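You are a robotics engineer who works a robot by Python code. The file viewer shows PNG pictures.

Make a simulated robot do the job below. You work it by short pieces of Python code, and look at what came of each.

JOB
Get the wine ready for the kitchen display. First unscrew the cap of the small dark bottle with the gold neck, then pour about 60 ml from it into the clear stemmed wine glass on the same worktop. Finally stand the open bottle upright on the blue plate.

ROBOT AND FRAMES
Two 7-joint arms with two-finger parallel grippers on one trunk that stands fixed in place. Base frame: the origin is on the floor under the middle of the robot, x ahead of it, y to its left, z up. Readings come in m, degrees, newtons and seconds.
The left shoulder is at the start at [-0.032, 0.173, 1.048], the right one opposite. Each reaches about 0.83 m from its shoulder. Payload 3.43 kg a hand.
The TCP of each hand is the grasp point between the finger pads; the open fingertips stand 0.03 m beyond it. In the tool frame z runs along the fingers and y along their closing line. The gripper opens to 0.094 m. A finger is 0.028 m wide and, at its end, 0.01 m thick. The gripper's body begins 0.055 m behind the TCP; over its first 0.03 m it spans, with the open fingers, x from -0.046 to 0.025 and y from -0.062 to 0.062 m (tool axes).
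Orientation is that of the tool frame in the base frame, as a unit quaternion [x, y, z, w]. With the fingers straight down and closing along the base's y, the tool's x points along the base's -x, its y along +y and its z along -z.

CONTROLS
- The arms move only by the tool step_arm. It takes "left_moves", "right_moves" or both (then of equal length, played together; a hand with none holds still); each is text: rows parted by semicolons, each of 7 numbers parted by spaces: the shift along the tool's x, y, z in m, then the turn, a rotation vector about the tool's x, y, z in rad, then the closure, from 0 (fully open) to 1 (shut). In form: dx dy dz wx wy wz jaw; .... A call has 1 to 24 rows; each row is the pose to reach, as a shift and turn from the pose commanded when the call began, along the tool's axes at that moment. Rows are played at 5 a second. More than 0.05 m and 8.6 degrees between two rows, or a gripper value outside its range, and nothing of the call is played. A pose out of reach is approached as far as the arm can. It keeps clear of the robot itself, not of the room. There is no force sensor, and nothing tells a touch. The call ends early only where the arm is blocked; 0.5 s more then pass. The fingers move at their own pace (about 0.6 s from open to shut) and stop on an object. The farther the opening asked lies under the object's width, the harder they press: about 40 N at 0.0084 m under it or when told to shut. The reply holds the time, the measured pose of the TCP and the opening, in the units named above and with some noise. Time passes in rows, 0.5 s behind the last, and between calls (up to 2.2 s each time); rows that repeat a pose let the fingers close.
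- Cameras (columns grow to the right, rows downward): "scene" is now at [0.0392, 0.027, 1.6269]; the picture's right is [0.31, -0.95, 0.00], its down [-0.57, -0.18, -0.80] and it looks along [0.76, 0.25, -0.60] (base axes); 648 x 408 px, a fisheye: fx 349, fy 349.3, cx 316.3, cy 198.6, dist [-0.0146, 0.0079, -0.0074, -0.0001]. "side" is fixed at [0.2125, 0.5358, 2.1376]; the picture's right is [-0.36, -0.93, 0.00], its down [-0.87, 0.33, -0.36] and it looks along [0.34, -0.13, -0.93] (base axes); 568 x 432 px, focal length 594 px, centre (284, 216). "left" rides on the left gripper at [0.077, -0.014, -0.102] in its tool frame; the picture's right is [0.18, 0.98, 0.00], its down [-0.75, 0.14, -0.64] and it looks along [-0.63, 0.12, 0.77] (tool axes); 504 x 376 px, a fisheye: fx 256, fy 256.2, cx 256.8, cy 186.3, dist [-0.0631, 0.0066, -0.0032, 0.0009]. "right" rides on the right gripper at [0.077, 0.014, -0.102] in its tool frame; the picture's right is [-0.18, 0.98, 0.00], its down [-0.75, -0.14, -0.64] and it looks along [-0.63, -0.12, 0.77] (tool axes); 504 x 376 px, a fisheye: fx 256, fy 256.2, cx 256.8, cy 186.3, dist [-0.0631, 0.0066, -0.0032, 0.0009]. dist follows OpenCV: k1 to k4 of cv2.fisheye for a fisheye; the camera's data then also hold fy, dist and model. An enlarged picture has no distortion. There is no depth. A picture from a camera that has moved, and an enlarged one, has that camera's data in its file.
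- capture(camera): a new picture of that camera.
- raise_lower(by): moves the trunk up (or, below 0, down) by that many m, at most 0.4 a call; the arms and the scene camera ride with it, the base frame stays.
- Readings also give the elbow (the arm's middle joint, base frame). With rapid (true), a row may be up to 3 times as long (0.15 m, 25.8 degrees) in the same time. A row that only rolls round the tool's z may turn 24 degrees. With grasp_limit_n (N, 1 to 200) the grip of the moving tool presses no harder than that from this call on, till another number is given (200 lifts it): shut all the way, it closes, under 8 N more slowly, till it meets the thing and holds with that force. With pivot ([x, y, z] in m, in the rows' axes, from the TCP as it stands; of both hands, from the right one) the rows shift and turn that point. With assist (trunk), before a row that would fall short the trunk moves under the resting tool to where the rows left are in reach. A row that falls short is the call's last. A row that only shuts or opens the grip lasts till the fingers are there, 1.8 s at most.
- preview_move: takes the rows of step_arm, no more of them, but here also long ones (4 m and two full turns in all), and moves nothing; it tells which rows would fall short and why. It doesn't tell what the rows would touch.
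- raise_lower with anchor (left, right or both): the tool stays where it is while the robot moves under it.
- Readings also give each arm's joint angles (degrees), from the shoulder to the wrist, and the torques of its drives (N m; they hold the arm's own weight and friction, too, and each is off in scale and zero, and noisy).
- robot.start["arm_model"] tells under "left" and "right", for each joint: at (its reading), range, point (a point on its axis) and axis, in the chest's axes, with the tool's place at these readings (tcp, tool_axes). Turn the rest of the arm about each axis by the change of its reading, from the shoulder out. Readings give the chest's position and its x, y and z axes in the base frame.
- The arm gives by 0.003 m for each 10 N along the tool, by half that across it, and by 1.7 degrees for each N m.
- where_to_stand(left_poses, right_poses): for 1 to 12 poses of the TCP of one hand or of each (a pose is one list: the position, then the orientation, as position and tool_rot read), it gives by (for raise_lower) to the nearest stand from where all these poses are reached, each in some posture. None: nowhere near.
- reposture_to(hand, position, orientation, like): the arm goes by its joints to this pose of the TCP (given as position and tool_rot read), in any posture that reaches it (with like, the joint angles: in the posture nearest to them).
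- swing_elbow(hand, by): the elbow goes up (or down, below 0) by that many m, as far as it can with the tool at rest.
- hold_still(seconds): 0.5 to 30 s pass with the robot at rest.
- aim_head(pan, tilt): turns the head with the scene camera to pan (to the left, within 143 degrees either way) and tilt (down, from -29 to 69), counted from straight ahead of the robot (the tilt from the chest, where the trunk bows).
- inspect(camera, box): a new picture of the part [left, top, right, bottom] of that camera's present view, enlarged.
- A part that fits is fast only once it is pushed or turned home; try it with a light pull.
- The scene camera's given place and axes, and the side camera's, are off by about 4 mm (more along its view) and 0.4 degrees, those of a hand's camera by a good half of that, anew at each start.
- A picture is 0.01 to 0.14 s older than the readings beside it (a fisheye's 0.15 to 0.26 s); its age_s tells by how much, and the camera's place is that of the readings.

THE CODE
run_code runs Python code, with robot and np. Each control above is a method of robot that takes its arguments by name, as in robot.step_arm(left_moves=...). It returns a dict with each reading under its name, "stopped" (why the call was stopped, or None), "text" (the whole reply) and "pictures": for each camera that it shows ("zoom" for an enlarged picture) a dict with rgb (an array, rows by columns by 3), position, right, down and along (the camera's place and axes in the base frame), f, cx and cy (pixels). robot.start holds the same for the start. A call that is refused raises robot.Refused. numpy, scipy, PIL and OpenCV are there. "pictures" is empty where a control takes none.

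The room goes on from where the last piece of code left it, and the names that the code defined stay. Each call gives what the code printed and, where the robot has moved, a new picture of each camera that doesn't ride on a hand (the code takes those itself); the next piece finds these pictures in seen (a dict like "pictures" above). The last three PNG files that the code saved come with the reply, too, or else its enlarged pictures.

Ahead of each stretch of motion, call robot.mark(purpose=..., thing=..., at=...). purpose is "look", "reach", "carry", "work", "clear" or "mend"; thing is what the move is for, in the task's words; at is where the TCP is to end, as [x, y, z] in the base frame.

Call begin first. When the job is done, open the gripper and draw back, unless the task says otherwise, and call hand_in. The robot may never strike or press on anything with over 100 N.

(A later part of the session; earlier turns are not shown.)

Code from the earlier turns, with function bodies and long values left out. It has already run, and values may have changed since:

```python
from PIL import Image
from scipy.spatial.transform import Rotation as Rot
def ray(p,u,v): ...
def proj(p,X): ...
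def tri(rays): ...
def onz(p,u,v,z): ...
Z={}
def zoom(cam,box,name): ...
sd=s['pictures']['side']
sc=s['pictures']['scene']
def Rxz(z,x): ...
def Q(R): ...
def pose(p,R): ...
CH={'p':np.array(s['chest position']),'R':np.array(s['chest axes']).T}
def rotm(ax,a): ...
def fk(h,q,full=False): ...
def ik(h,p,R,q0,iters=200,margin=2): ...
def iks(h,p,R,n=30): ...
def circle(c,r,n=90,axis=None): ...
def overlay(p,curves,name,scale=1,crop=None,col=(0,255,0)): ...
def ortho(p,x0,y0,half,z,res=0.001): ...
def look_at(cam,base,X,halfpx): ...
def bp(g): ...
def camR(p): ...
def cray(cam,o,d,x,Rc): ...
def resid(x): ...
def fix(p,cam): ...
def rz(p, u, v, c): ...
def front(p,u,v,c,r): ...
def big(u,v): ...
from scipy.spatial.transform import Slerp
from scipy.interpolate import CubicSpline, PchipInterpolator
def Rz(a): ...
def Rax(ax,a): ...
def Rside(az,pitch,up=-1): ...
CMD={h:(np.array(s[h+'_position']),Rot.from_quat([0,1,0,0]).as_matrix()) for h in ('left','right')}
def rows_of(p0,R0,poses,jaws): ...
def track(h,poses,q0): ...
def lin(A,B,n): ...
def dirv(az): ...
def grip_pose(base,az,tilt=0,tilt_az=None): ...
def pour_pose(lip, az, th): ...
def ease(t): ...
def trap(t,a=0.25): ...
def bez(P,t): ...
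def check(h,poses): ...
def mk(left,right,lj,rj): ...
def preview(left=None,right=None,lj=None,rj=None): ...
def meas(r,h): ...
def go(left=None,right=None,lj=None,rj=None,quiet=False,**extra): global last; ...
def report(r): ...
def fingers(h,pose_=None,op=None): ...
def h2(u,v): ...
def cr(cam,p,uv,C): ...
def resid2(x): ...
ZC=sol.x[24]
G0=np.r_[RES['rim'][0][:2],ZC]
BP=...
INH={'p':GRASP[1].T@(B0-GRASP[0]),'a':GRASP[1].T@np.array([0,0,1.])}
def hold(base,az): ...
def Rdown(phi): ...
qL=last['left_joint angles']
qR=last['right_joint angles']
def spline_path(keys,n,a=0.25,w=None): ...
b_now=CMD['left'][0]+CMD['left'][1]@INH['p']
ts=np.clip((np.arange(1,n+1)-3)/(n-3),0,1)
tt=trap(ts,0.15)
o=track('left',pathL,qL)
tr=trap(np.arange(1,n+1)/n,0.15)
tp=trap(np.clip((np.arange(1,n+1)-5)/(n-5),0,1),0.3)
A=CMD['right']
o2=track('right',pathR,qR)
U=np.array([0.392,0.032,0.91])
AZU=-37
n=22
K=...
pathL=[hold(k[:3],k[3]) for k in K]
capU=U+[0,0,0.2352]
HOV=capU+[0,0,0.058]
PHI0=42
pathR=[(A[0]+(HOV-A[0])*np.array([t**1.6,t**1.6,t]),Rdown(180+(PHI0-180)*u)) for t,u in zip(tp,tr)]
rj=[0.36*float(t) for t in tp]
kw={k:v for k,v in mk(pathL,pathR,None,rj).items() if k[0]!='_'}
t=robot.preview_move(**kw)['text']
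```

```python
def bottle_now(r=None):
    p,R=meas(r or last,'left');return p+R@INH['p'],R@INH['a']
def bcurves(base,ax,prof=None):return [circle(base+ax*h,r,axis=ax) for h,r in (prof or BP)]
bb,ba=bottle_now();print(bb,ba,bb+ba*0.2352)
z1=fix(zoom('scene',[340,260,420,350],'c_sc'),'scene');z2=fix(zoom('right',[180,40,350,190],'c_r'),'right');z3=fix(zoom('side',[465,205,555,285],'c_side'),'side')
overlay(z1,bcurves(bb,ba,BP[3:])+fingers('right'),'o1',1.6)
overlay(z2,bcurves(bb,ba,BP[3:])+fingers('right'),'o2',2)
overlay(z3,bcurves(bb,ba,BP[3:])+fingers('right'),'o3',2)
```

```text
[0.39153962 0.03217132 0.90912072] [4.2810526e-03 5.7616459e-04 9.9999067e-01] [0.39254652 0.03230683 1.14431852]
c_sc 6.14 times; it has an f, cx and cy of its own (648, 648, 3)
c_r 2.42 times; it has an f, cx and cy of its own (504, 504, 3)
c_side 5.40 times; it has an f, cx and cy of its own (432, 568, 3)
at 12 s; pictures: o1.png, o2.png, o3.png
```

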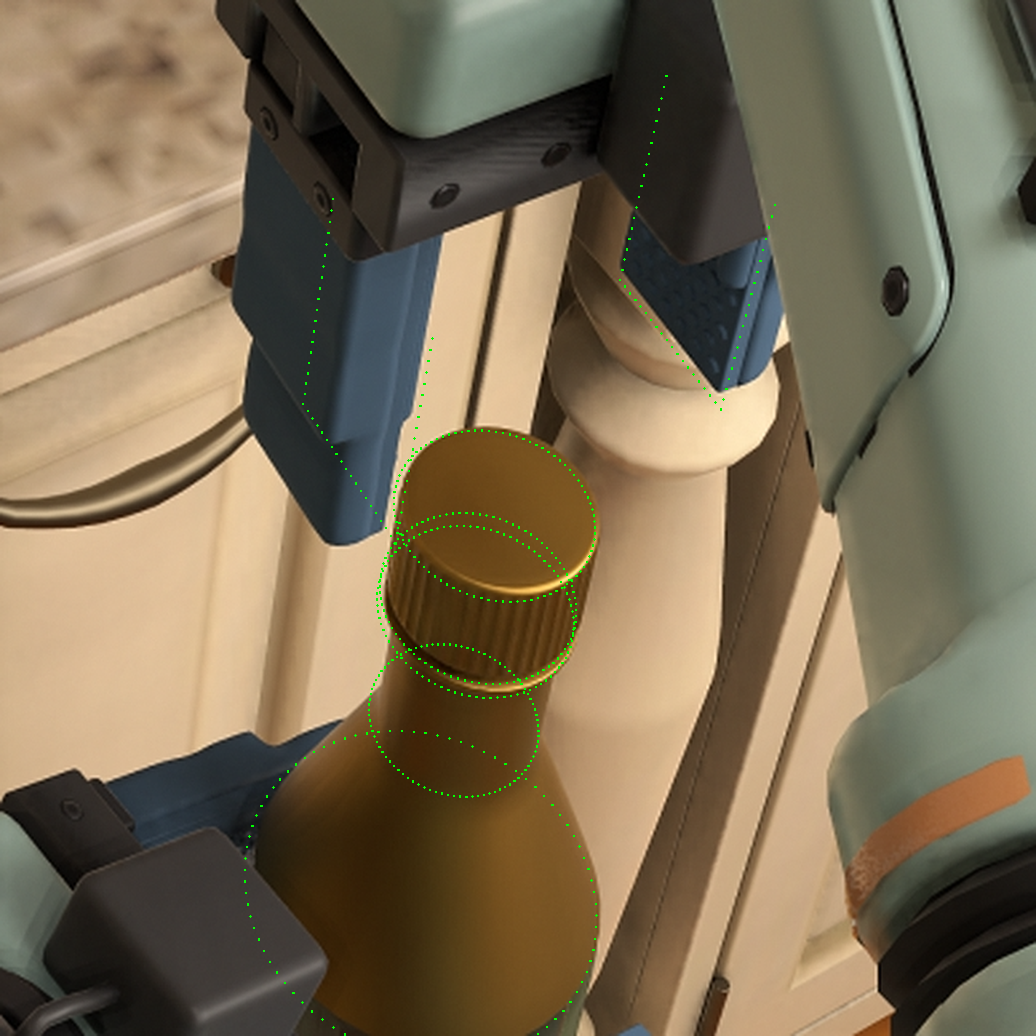

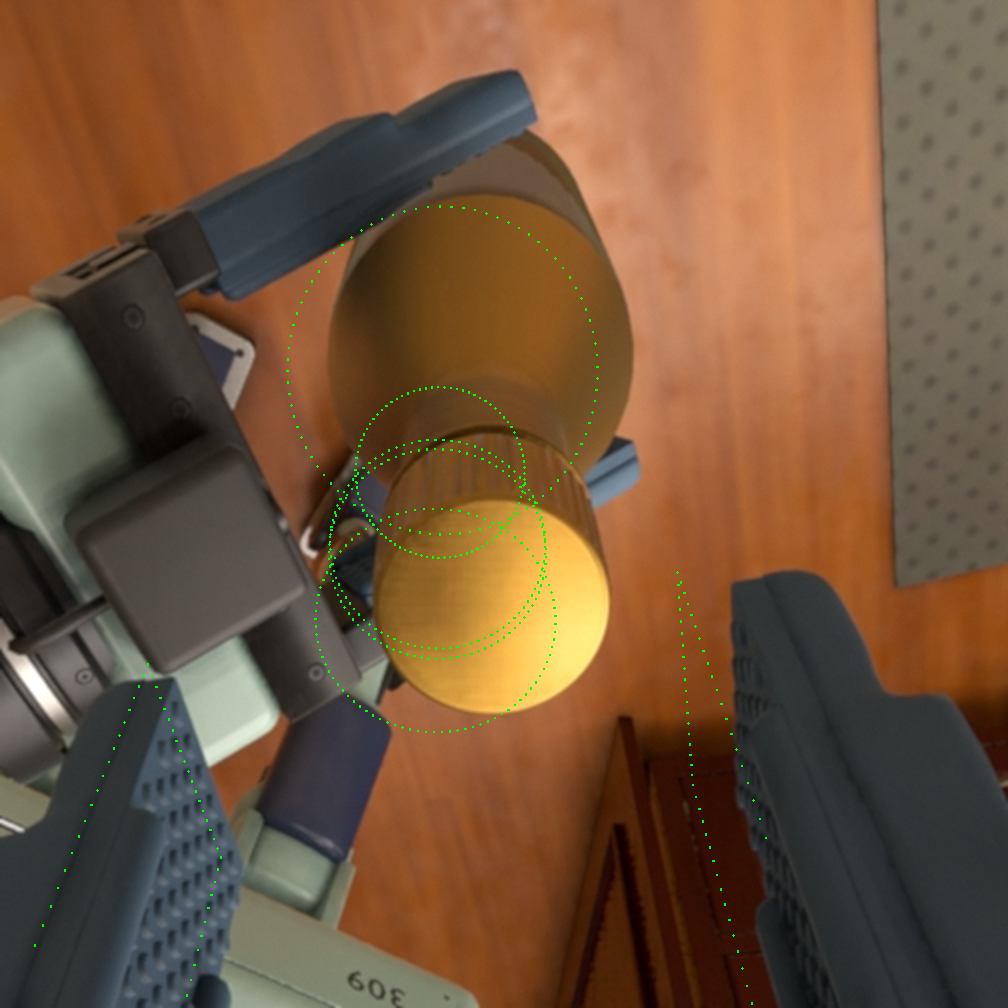

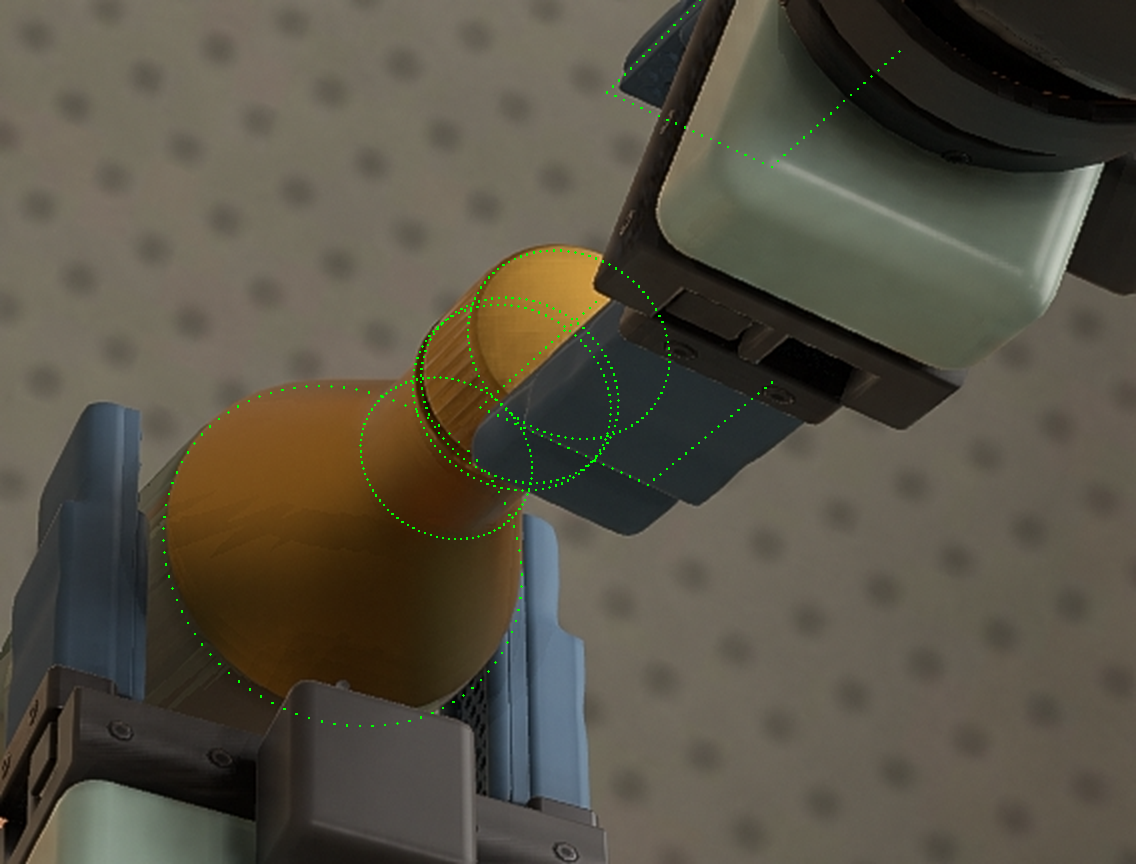

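```python
CH['p']=np.array(last['chest position']);CH['R']=np.array(last['chest axes']).T
offR=meas(last,'right')[0]-CMD['right'][0]
capT=np.array([0.3937,0.0306,1.1446])
tgt=capT+[0,0,0.0095]-offR
A=CMD['right'];n=4
path=[(A[0]+(tgt-A[0])*np.array([min(1,2*t),min(1,2*t),t]),A[1]) for t in trap(np.arange(1,n+1)/n,0.4)]+[(tgt,A[1])]*4
robot.mark(purpose='reach',thing='cap of the small dark bottle',at=[float(v) for v in tgt])
r=go(right=path,rj=[0.36,0.38,0.42,0.48,0.58,0.7,0.85,0.85])
bb,ba=bottle_now();print(bb+ba*0.2352)
z1=fix(zoom('scene',[350,275,410,340],'c_sc2'),'scene');z2=zoom('right',[200,70,330,230],'c_r2');z3=fix(zoom('side',[475,210,545,270],'c_side2'),'side')
```

```text
t 14.6 chest [-0.062, -0.001, 1.0513]
left [0.3899 0.0324 1.0006] err mm [-0.3 -0.2 -0.9] deg [0.23 0.16 0.06] open 0.0672 
   q [55.6, 46.6, 81.2, 140.5, -148.5, 37.8, 88.5] elbow [0.1458, 0.412, 1.1762] 
   tq [-3.08, -10.37, 5.79, -3.64, -0.95, -0.07, 0.02]
right [0.3929 0.0294 1.156 ] err mm [ 0.1 -0.5  0.8] deg [ 0.25 -0.02 -0.06] open 0.0312 
   q [-64.9, 40.1, -52.3, 63.4, 10.2, 91.0, 156.9] elbow [0.1136, -0.0725, 1.3172] 
   tq [-3.04, -8.83, -1.3, -4.67, 0.04, 0.03, -0.01]
[0.39244652 0.03230683 1.14431852]
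c_sc2 6.93 times; it has an f, cx and cy of its own (648, 648, 3)
c_r2 2.84 times; it has an f, cx and cy of its own (504, 504, 3)
c_side2 7.20 times; it has an f, cx and cy of its own (432, 568, 3)
at 15 s; pictures: scene, side, c_sc2.png, c_r2.png, c_side2.png
```

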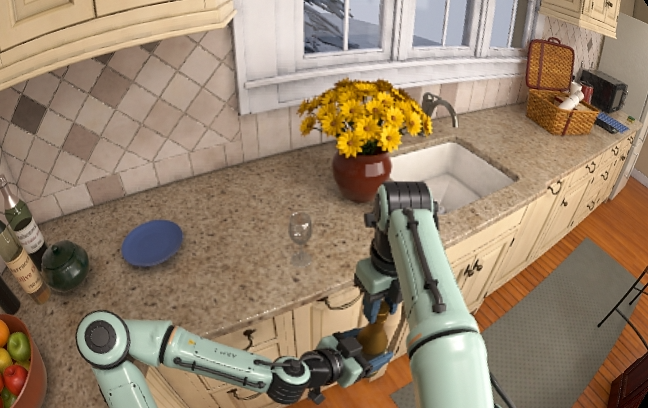

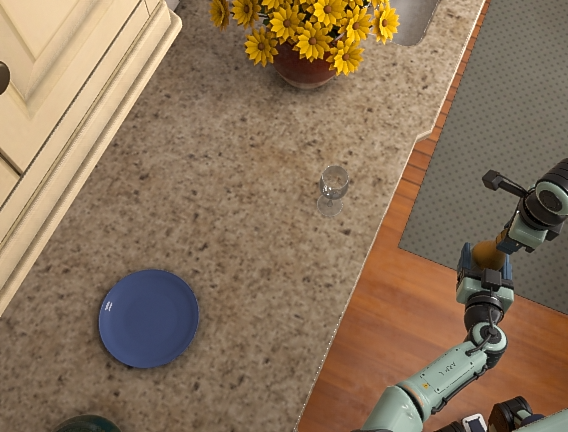

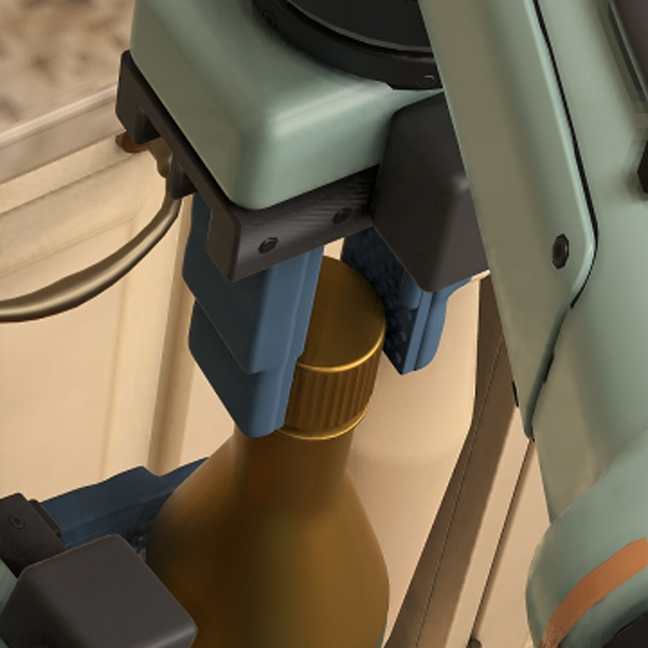

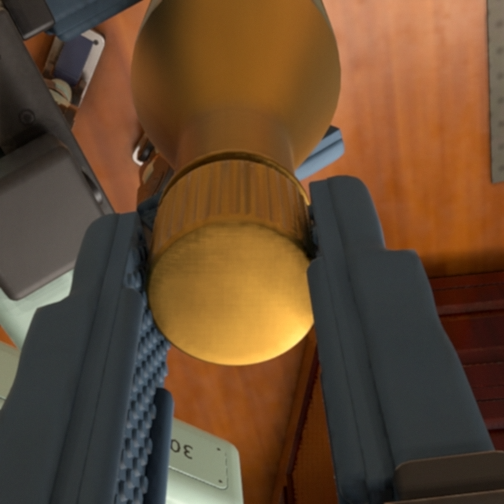

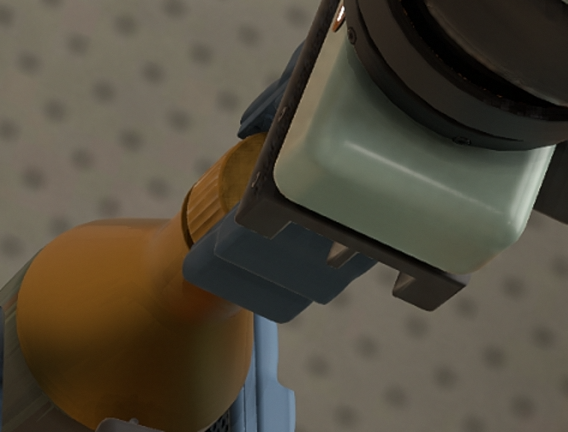

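```python
A=CMD['right'];n=20
ts=trap(np.arange(1,n+1)/n,0.2)
path=[(A[0]+[0,0,0.0035*t],Rdown(PHI0+320*t)) for t in ts]
kw={k:v for k,v in mk(None,path,None,None).items() if k[0]!='_'}
t=robot.preview_move(**kw)['text'];print(t,check('right',path))
if t.strip()=='every row is in reach':
    robot.mark(purpose='work',thing='cap of the small dark bottle',at=[float(v) for v in path[-1][0]])
    r=go(right=path);print(r['text'].split('right_elbow')[1])
    z1=fix(zoom('scene',[350,275,410,340],'c_sc3'),'scene');z2=zoom('right',[200,70,330,230],'c_r3')
    p=robot.capture(camera='left')['pictures']['left'];Z['left4']=p
    Image.fromarray(p['rgb']).resize((1008,752),Image.LANCZOS).save('left4.png')
```

```text
every row is in reach [ 0. 20.]
t 19.1 chest [-0.0621, -0.001, 1.0513]
left [0.3899 0.0322 1.0006] err mm [-0.3 -0.4 -0.9] deg [-0.09  0.03 -0.4 ] open 0.0672 
   q [55.9, 46.9, 81.3, 140.3, -148.7, 37.1, 88.2] elbow [0.1437, 0.4146, 1.173] 
   tq [-3.15, -10.36, 5.83, -3.8, -0.8, 0.02, 0.06]
right [0.3928 0.0294 1.1578] err mm [ 0.  -0.5 -0.9] deg [ 0.12 -0.23  0.29] open 0.0312 
   q [-31.1, 32.8, 12.9, 62.6, -25.5, 94.6, -140.5] elbow [0.163, -0.1547, 1.3051] 
   tq [-3.57, -10.81, 2.22, -3.68, -0.01, 0.11, -0.01]
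: [0.163, -0.1547, 1.3051]
right joints allow a turn about the tool's z of: [360.0, -40.0]
trunk travel left (down, up): [-0.321, 0.014]
chest position: [-0.0621, -0.001, 1.0513]
chest axes: [[0.9956, 0.0, -0.0937], [0.0, 1.0, 0.0], [0.0937, 0.0, 0.9956]]
head pan, tilt: [17.9, 36.8]
c_sc3 6.93 times; it has an f, cx and cy of its own (648, 648, 3)
c_r3 2.84 times; it has an f, cx and cy of its own (504, 504, 3)
at 19 s; pictures: scene, side, c_sc3.png, c_r3.png, left4.png
```

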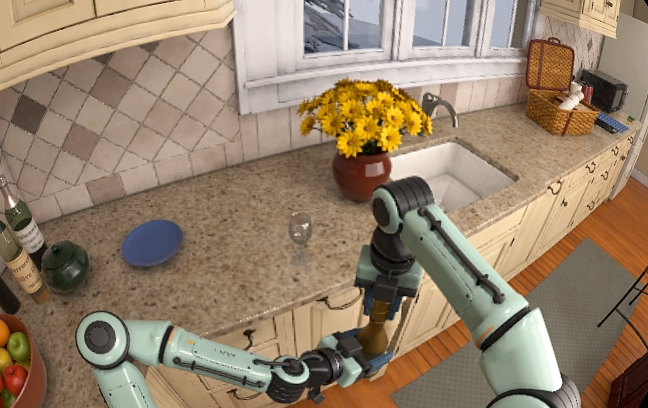

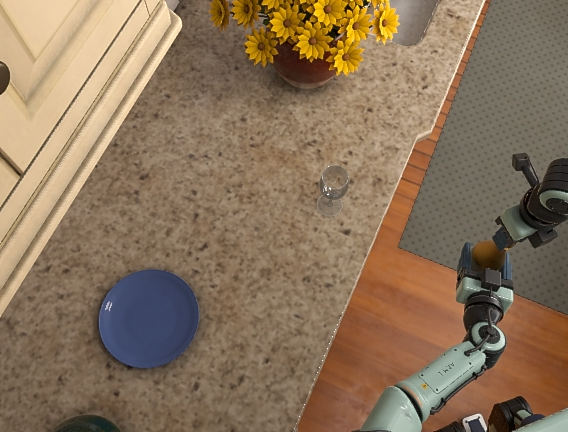

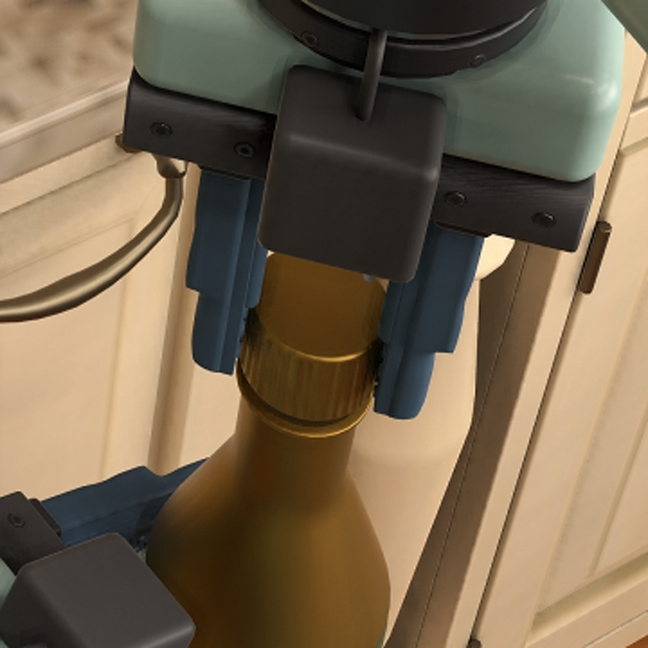

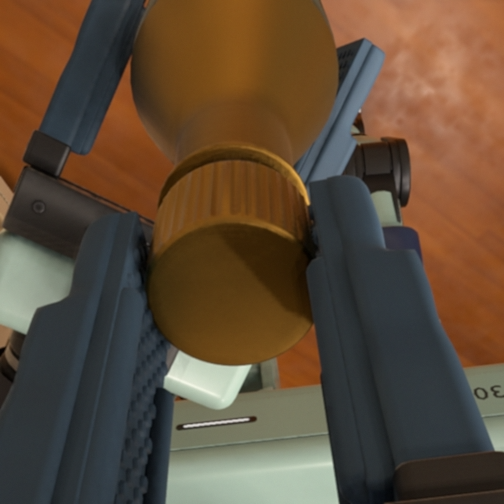

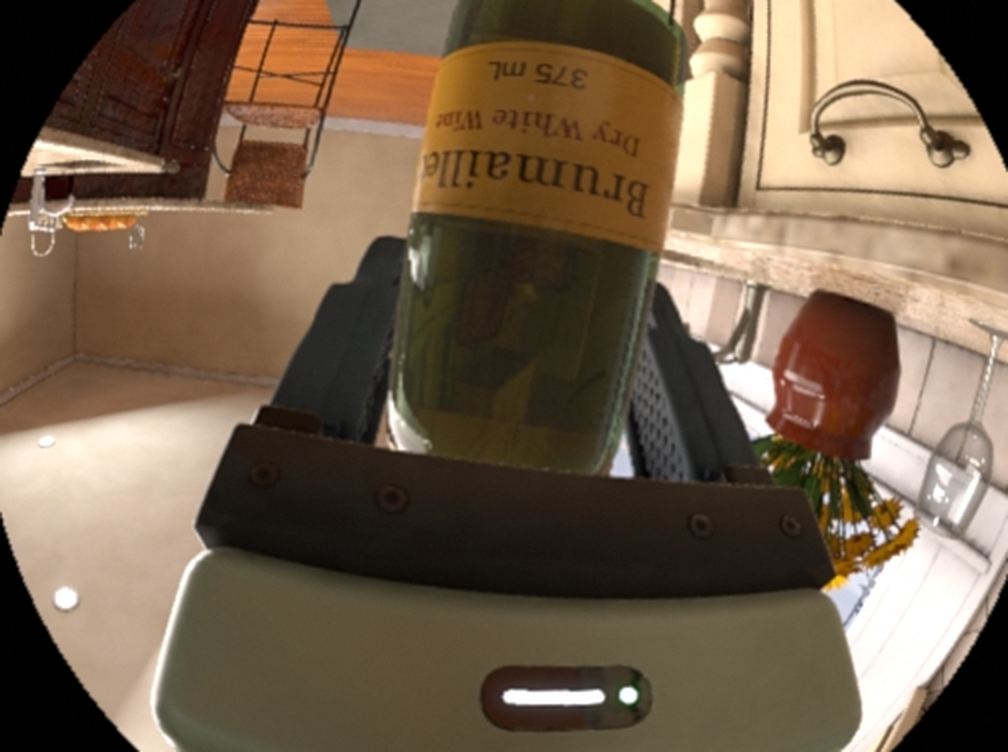

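```python
A=CMD['right'];n=3
ts=trap(np.arange(1,n+1)/n,0.3)
path=[(A[0]+[0,0,0.004*t],Rdown(PHI0+320+28*t)) for t in ts]
kw={k:v for k,v in mk(None,path,None,None).items() if k[0]!='_'}
t=robot.preview_move(**kw)['text'];print(t,check('right',path))
if t.strip()=='every row is in reach':
    robot.mark(purpose='work',thing='cap of the small dark bottle',at=[float(v) for v in path[-1][0]])
    r=go(right=path);print(r['text'].split('right_elbow')[1])
    z1=fix(zoom('scene',[350,275,410,340],'c_sc4'),'scene');z2=zoom('right',[200,70,330,230],'c_r4')
    Image.fromarray(np.hstack([Z[k]['rgb'][220:500,200:440] for k in ('c_sc2','c_sc3','c_sc4')])).resize((1440,560),Image.LANCZOS).save('cmp.png')
```

```text
every row is in reach [2.0000e-03 1.3333e+01]
t 20.7 chest [-0.0621, -0.001, 1.0513]
left [0.3902 0.0319 1.0006] err mm [-0.  -0.7 -0.9] deg [-0.21  0.14  0.05] open 0.0672 
   q [55.6, 47.0, 81.3, 140.4, -148.7, 37.7, 88.5] elbow [0.1451, 0.4157, 1.1753] 
   tq [-3.47, -9.62, 5.56, -3.26, -0.82, 0.14, 0.05]
right [0.3947 0.0295 1.162 ] err mm [ 1.9 -0.4 -0.7] deg [0.11 0.03 0.02] open 0.0312 
   q [-28.5, 33.6, 18.3, 61.3, -28.1, 96.6, -166.9] elbow [0.1667, -0.1576, 1.3013] 
   tq [-3.93, -11.05, 2.23, -4.04, 0.04, 0.09, -0.04]
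: [0.1667, -0.1576, 1.3013]
right joints allow a turn about the tool's z of: [360.0, -10.0]
trunk travel left (down, up): [-0.321, 0.014]
chest position: [-0.0621, -0.001, 1.0513]
chest axes: [[0.9956, 0.0, -0.0937], [0.0, 1.0, 0.0], [0.0937, 0.0, 0.9956]]
head pan, tilt: [17.9, 36.8]
c_sc4 6.93 times; it has an f, cx and cy of its own (648, 648, 3)
c_r4 2.84 times; it has an f, cx and cy of its own (504, 504, 3)
at 21 s; pictures: scene, side, c_sc4.png, c_r4.png, cmp.png
```

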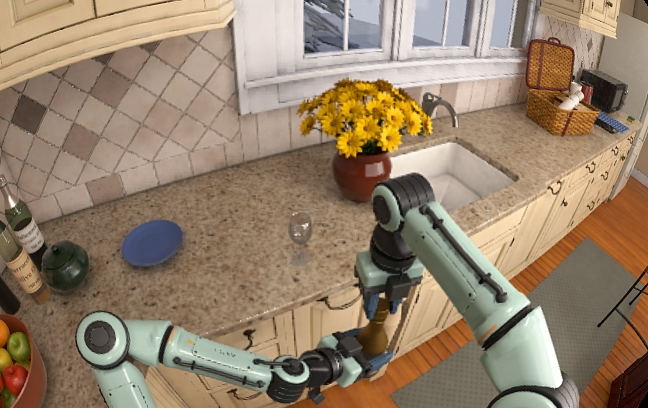

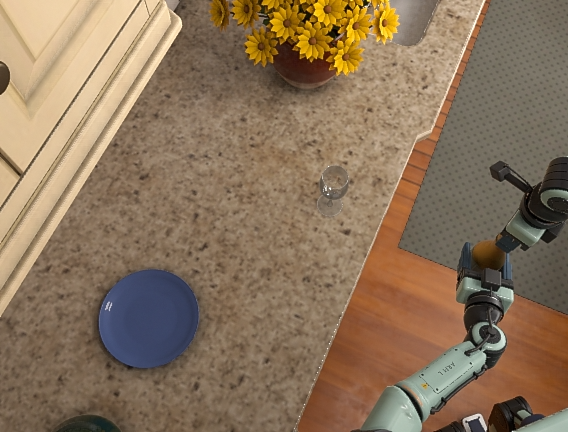

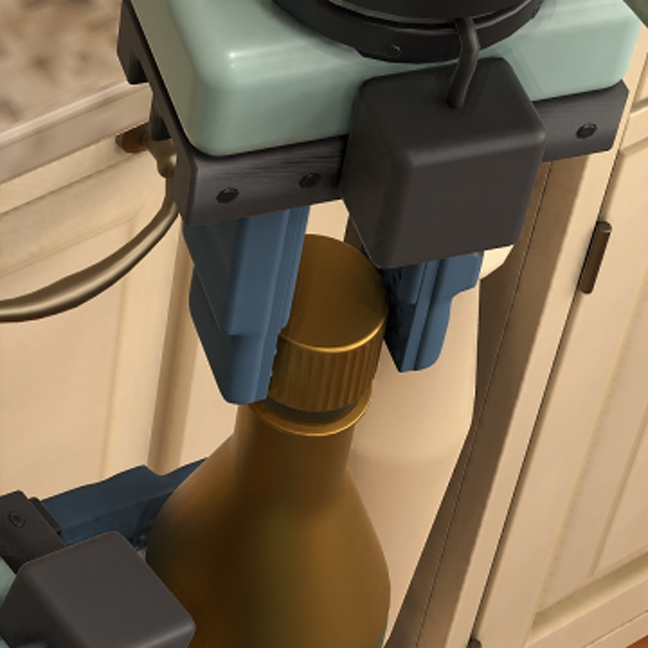

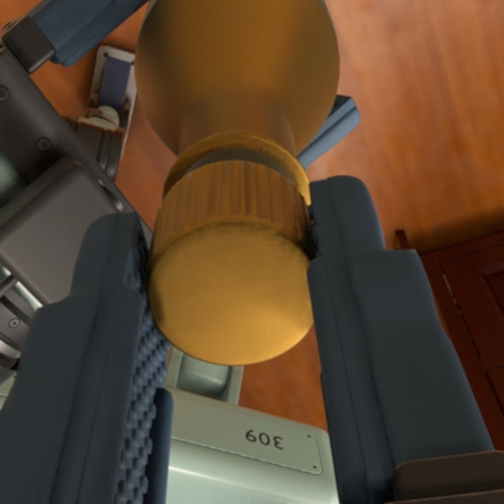

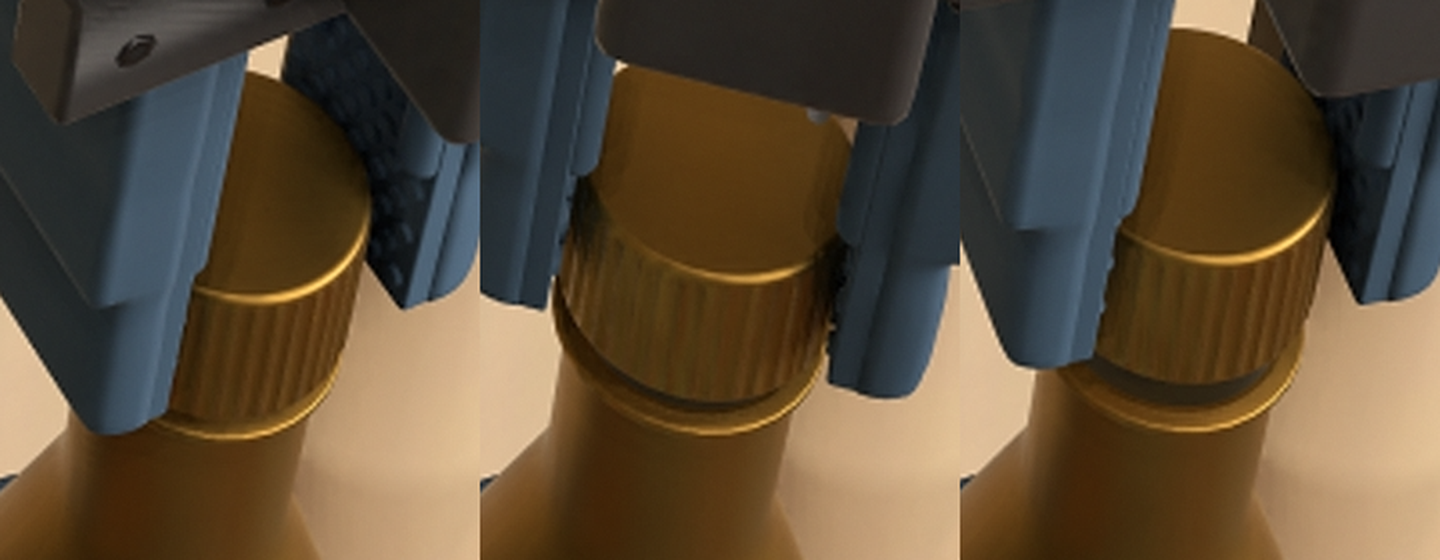

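```python
CH['p']=np.array(last['chest position']);CH['R']=np.array(last['chest axes']).T
sdf=fix(sd,'side');scf=fix(sc,'scene')
TILT=45
def Rtilt(az,tilt):
    t=np.radians(tilt);return Rxz(dirv(az)*np.sin(t)+np.array([0,0,-np.cos(t)]),dirv(az)*np.cos(t)+np.array([0,0,np.sin(t)]))
def cap_pose(bottom,az):return (np.array(bottom)+[0,0,0.034]-0.011*dirv(az),Rtilt(az,TILT))
axisR=np.array([CMD['right'][0][0]+0.0005,CMD['right'][0][1],1.1244])
CAPSPOT=np.array([0.535,0.255,ZC])
qR=last['right_joint angles']
for az1,az2 in [(30,30),(20,25),(15,20),(10,15),(20,35)]:
    ks=[CMD['right'],cap_pose(axisR,az1),cap_pose(axisR+[0,0,0.04],az1),cap_pose(CAPSPOT+[-0.01,-0.02,0.07],az2),cap_pose(CAPSPOT,az2)];q=qR
    print(az1,az2)
    for A,B in zip(ks[:-1],ks[1:]):
        o=track('right',lin(A,B,15),q);q=o[-1][0];print('  ',q.round(0),round(max(x[1] for x in o),4),o[-1][2].round(2))
    print(robot.preview_move(right_moves=rows_of(*CMD['right'],ks[1:3],[0.5]*2))['text'])
z=fix(zoom('side',[300,170,420,330],'edge'),'side')
overlay(z,[circle(CAPSPOT,0.0165),circle(CAPSPOT,0.04),circle(G0,0.028)],'o1',1.5)
```

```text
30 30
   [ -23.    4.   17.  112.  -43.   32. -149.] 0.0 [ 0.05 -0.25  1.35]
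   [ -23.    4.   19.  105.  -38.   39. -155.] 0.0 [ 0.04 -0.25  1.35]
   [ -36.   52.   13.   67.  -60.   36. -136.] 0.0 [ 0.21 -0.07  1.24]
   [ -37.   61.    8.   65.  -64.   30. -130.] 0.0 [ 0.22 -0.05  1.21]
every row is in reach
20 25
   [ -29.    6.   15.  112.  -56.   39. -128.] 0.0 [ 0.05 -0.24  1.35]
   [ -30.    5.   16.  105.  -50.   45. -135.] 0.0 [ 0.05 -0.25  1.35]
   [ -37.   53.   13.   66.  -65.   40. -128.] 0.0 [ 0.21 -0.07  1.24]
   [ -38.   62.   10.   63.  -69.   34. -122.] 0.0 [ 0.22 -0.04  1.2 ]
every row is in reach
15 20
   [ -32.    7.   14.  111.  -60.   43. -120.] 0.0 [ 0.05 -0.24  1.35]
   [ -33.    6.   15.  105.  -54.   48. -127.] 0.0 [ 0.05 -0.24  1.36]
   [ -39.   55.   13.   64.  -67.   44. -122.] 0.0 [ 0.2  -0.06  1.24]
   [ -39.   63.    9.   61.  -71.   38. -116.] 0.0 [ 0.22 -0.03  1.2 ]
every row is in reach
10 15
   [ -35.    9.   13.  110.  -63.   47. -113.] 0.0 [ 0.06 -0.23  1.35]
   [ -36.    8.   14.  104.  -57.   52. -120.] 0.0 [ 0.05 -0.23  1.36]
   [ -40.   56.   12.   62.  -69.   47. -117.] 0.0 [ 0.2  -0.05  1.23]
   [ -40.   65.    9.   59.  -72.   43. -112.] 0.0 [ 0.21 -0.02  1.2 ]
every row is in reach
20 35
   [ -29.    6.   15.  112.  -56.   39. -128.] 0.0 [ 0.05 -0.24  1.35]
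   [ -30.    5.   16.  105.  -50.   45. -135.] 0.0 [ 0.05 -0.25  1.35]
   [ -32.   52.   18.   68.  -59.   35. -143.] 0.0 [ 0.21 -0.09  1.24]
   [ -33.   60.   13.   65.  -63.   29. -138.] 0.0 [ 0.23 -0.06  1.21]
every row is in reach
edge 2.70 times; it has an f, cx and cy of its own (432, 568, 3)
at 21 s; pictures: scene, side, edge.png, o1.png
```

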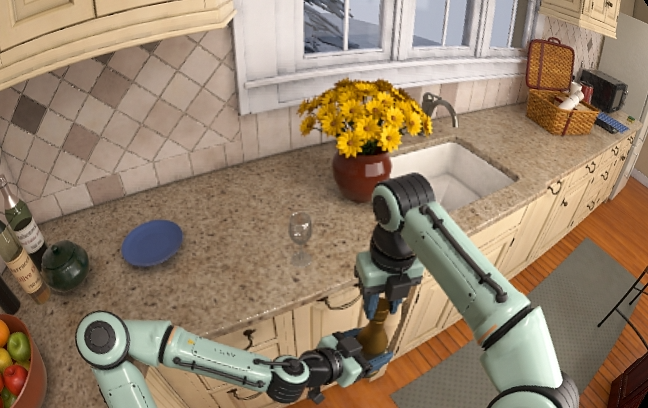

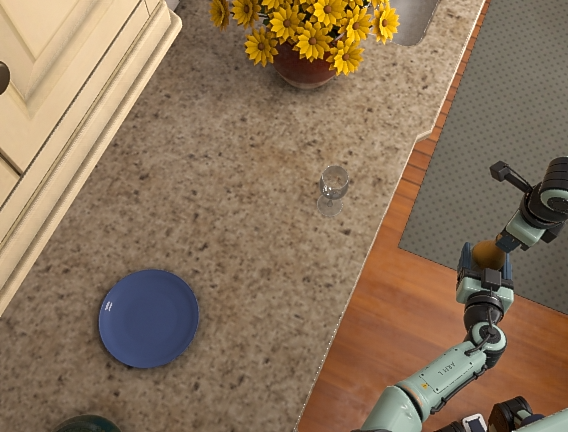

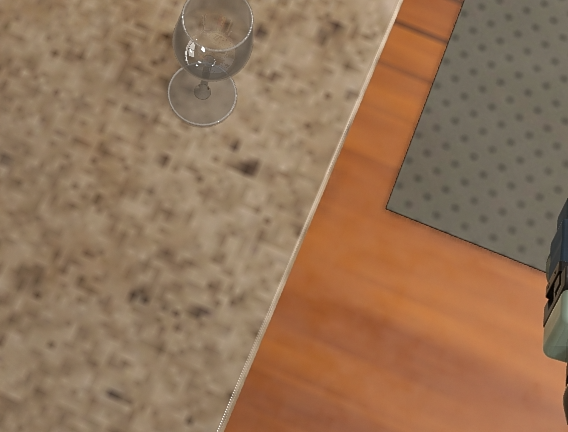

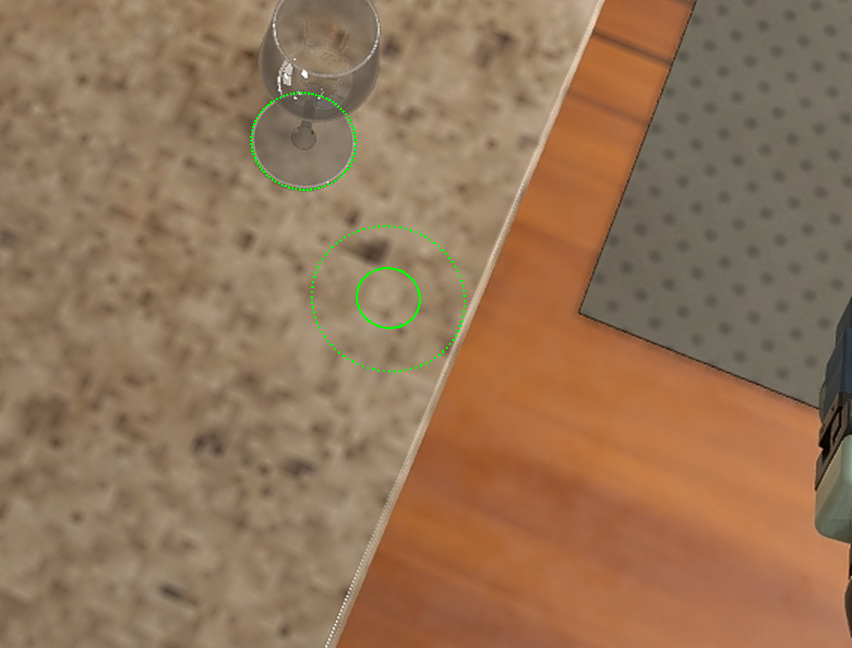

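```python
A=CMD['right'];AZC=28
low=(A[0]+[0.0005,0,-0.004],A[1])
Tg=cap_pose(axisR,AZC);n=7
sl=Slerp([0,1],Rot.from_matrix([low[1],Tg[1]]))
cc=axisR+[0,0,0.0115]
o0=low[1].T@(low[0]-cc);o1=Tg[1].T@(Tg[0]-cc)
path=[low,low,low,low]+[(cc+sl(float(t)).as_matrix()@(o0+(o1-o0)*t),sl(float(t)).as_matrix()) for t in trap(np.arange(1,n+1)/n,0.2)]
rj=[0.85,0.85,0.5,0.47]+[0.47]*n
kw={k:v for k,v in mk(None,path,None,rj).items() if k[0]!='_'}
t=robot.preview_move(**kw)['text'];print(t,check('right',path))
if t.strip()=='every row is in reach':
    robot.mark(purpose='reach',thing='cap of the small dark bottle',at=[float(v) for v in path[-1][0]])
    r=go(right=path,rj=rj)
    bb,ba=bottle_now()
    z1=fix(zoom('scene',[350,275,410,340],'c_sc5'),'scene');z2=zoom('right',[200,70,330,230],'c_r5');z3=fix(zoom('side',[475,210,545,270],'c_side5'),'side')
    overlay(z3,bcurves(bb,ba,BP[5:])+fingers('right'),'o3',2)
```

```text
every row is in reach [4.000e-03 8.043e+00]
t 23.5 chest [-0.0621, -0.001, 1.0513]
left [0.3904 0.0319 1.0004] err mm [ 0.2 -0.7 -1.1] deg [-0.16  0.29  0.07] open 0.0672 
   q [55.5, 46.9, 81.2, 140.3, -148.5, 37.7, 88.5] elbow [0.1425, 0.4137, 1.1752] 
   tq [-3.18, -10.12, 5.76, -3.2, -0.92, 0.03, 0.02]
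right [0.3843 0.025  1.1594] err mm [0.7 0.3 1. ] deg [-0.3  -0.01 -0.07] open 0.0504 
   q [-23.6, 4.5, 17.1, 111.8, -45.9, 33.7, -144.8] elbow [0.0429, -0.2514, 1.3523] 
   tq [-2.61, -7.5, 1.67, -4.95, -0.47, -0.6, 0.1]
c_sc5 6.93 times; it has an f, cx and cy of its own (648, 648, 3)
c_r5 2.84 times; it has an f, cx and cy of its own (504, 504, 3)
c_side5 7.20 times; it has an f, cx and cy of its own (432, 568, 3)
at 24 s; pictures: scene, side, c_r5.png, c_side5.png, o3.png
```

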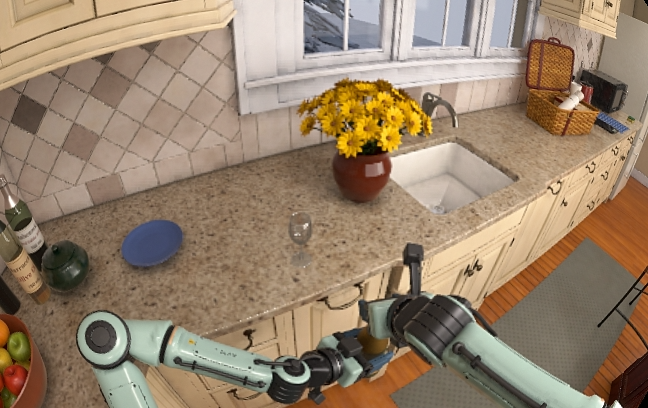

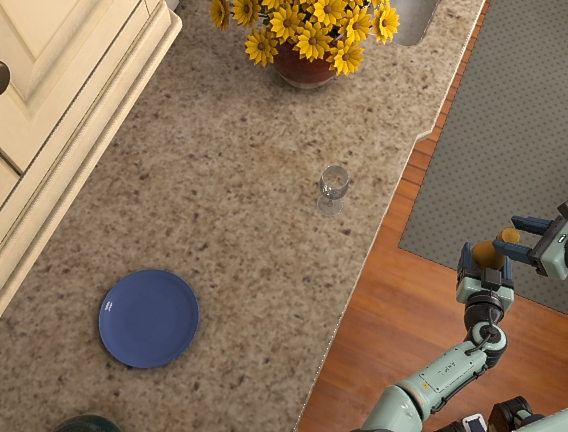

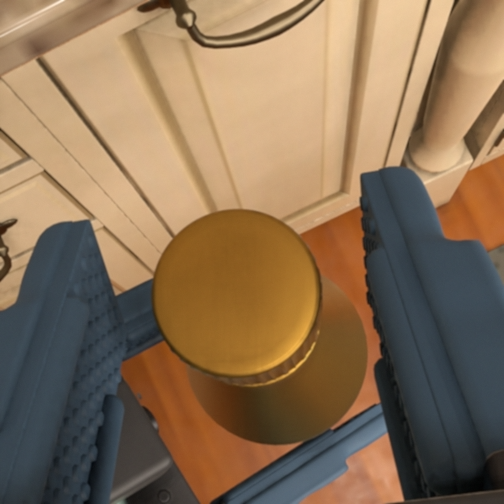

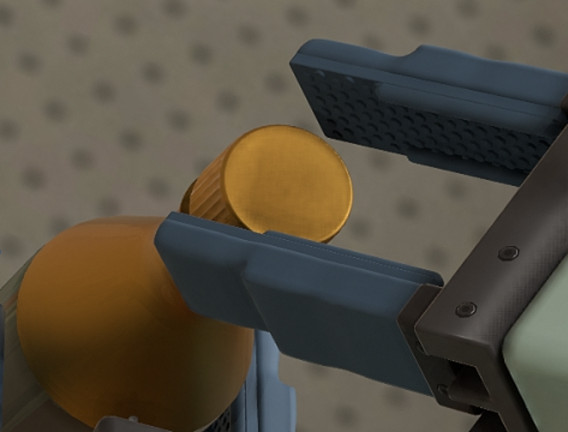

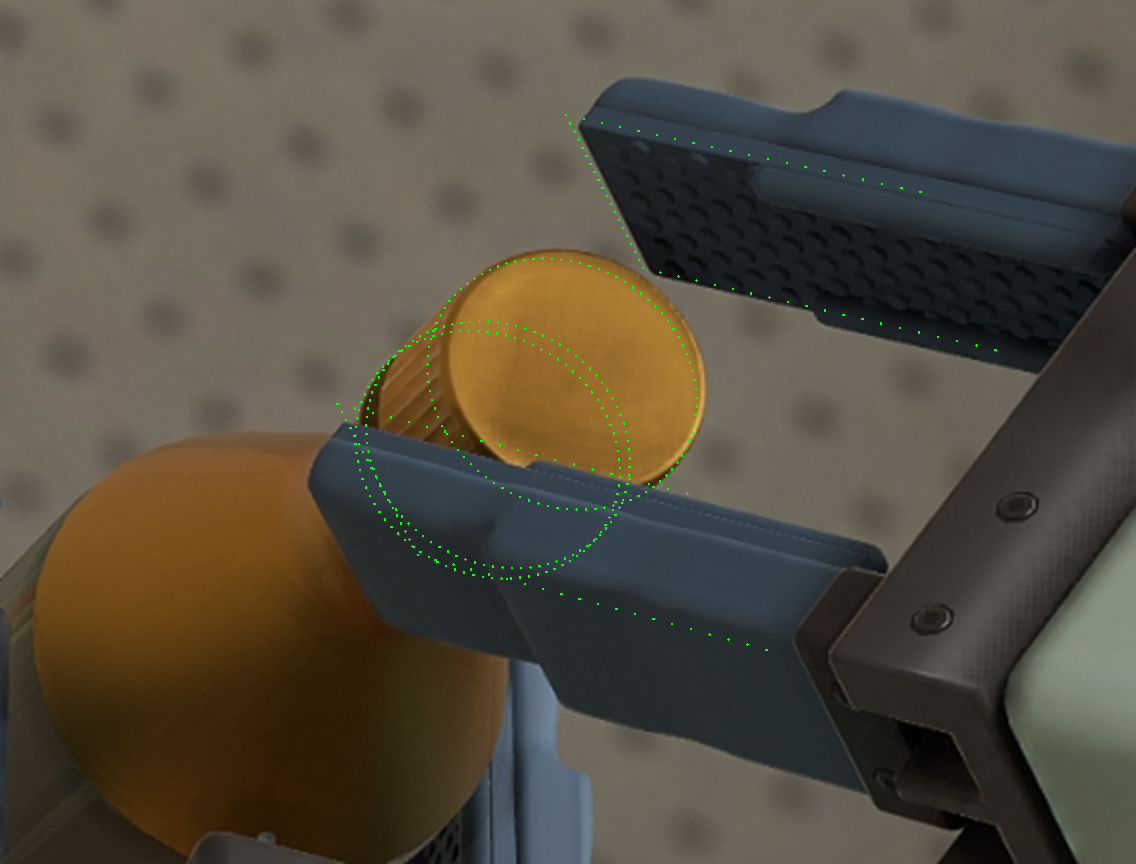

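```python
A=CMD['right'];n=5
path=[A]*3+[(A[0]+[0,0,0.045*t],A[1]) for t in trap(np.arange(1,n+1)/n,0.4)]
rj=[0.62,0.8,0.85]+[0.85]*n
robot.mark(purpose='work',thing='cap of the small dark bottle',at=[float(v) for v in path[-1][0]])
r=go(right=path,rj=rj)
bb,ba=bottle_now()
z1=fix(zoom('scene',[345,265,415,340],'c_sc6'),'scene');z2=zoom('right',[200,70,330,230],'c_r6');z3=fix(zoom('side',[475,200,555,270],'c_side6'),'side')
```

```text
t 26.0 chest [-0.0621, -0.001, 1.0513]
left [0.3904 0.0319 1.0004] err mm [ 0.2 -0.7 -1.1] deg [-0.16  0.29  0.07] open 0.0672 
   q [55.5, 46.9, 81.2, 140.3, -148.5, 37.7, 88.5] elbow [0.1425, 0.4137, 1.1752] 
   tq [-3.09, -10.09, 6.15, -3.42, -0.94, -0.01, 0.01]
right [0.3842 0.0241 1.2039] err mm [ 0.6 -0.6  0.5] deg [-0.3  -0.01 -0.07] open 0.0313 
   q [-24.2, 3.7, 18.9, 104.4, -39.8, 41.1, -151.2] elbow [0.0412, -0.2532, 1.3532] 
   tq [-2.6, -6.86, 2.3, -4.96, -0.33, -0.52, -0.01]
c_sc6 6.93 times; it has an f, cx and cy of its own (648, 648, 3)
c_r6 2.84 times; it has an f, cx and cy of its own (504, 504, 3)
c_side6 6.17 times; it has an f, cx and cy of its own (432, 568, 3)
at 26 s; pictures: scene, side, c_sc6.png, c_r6.png, c_side6.png
```

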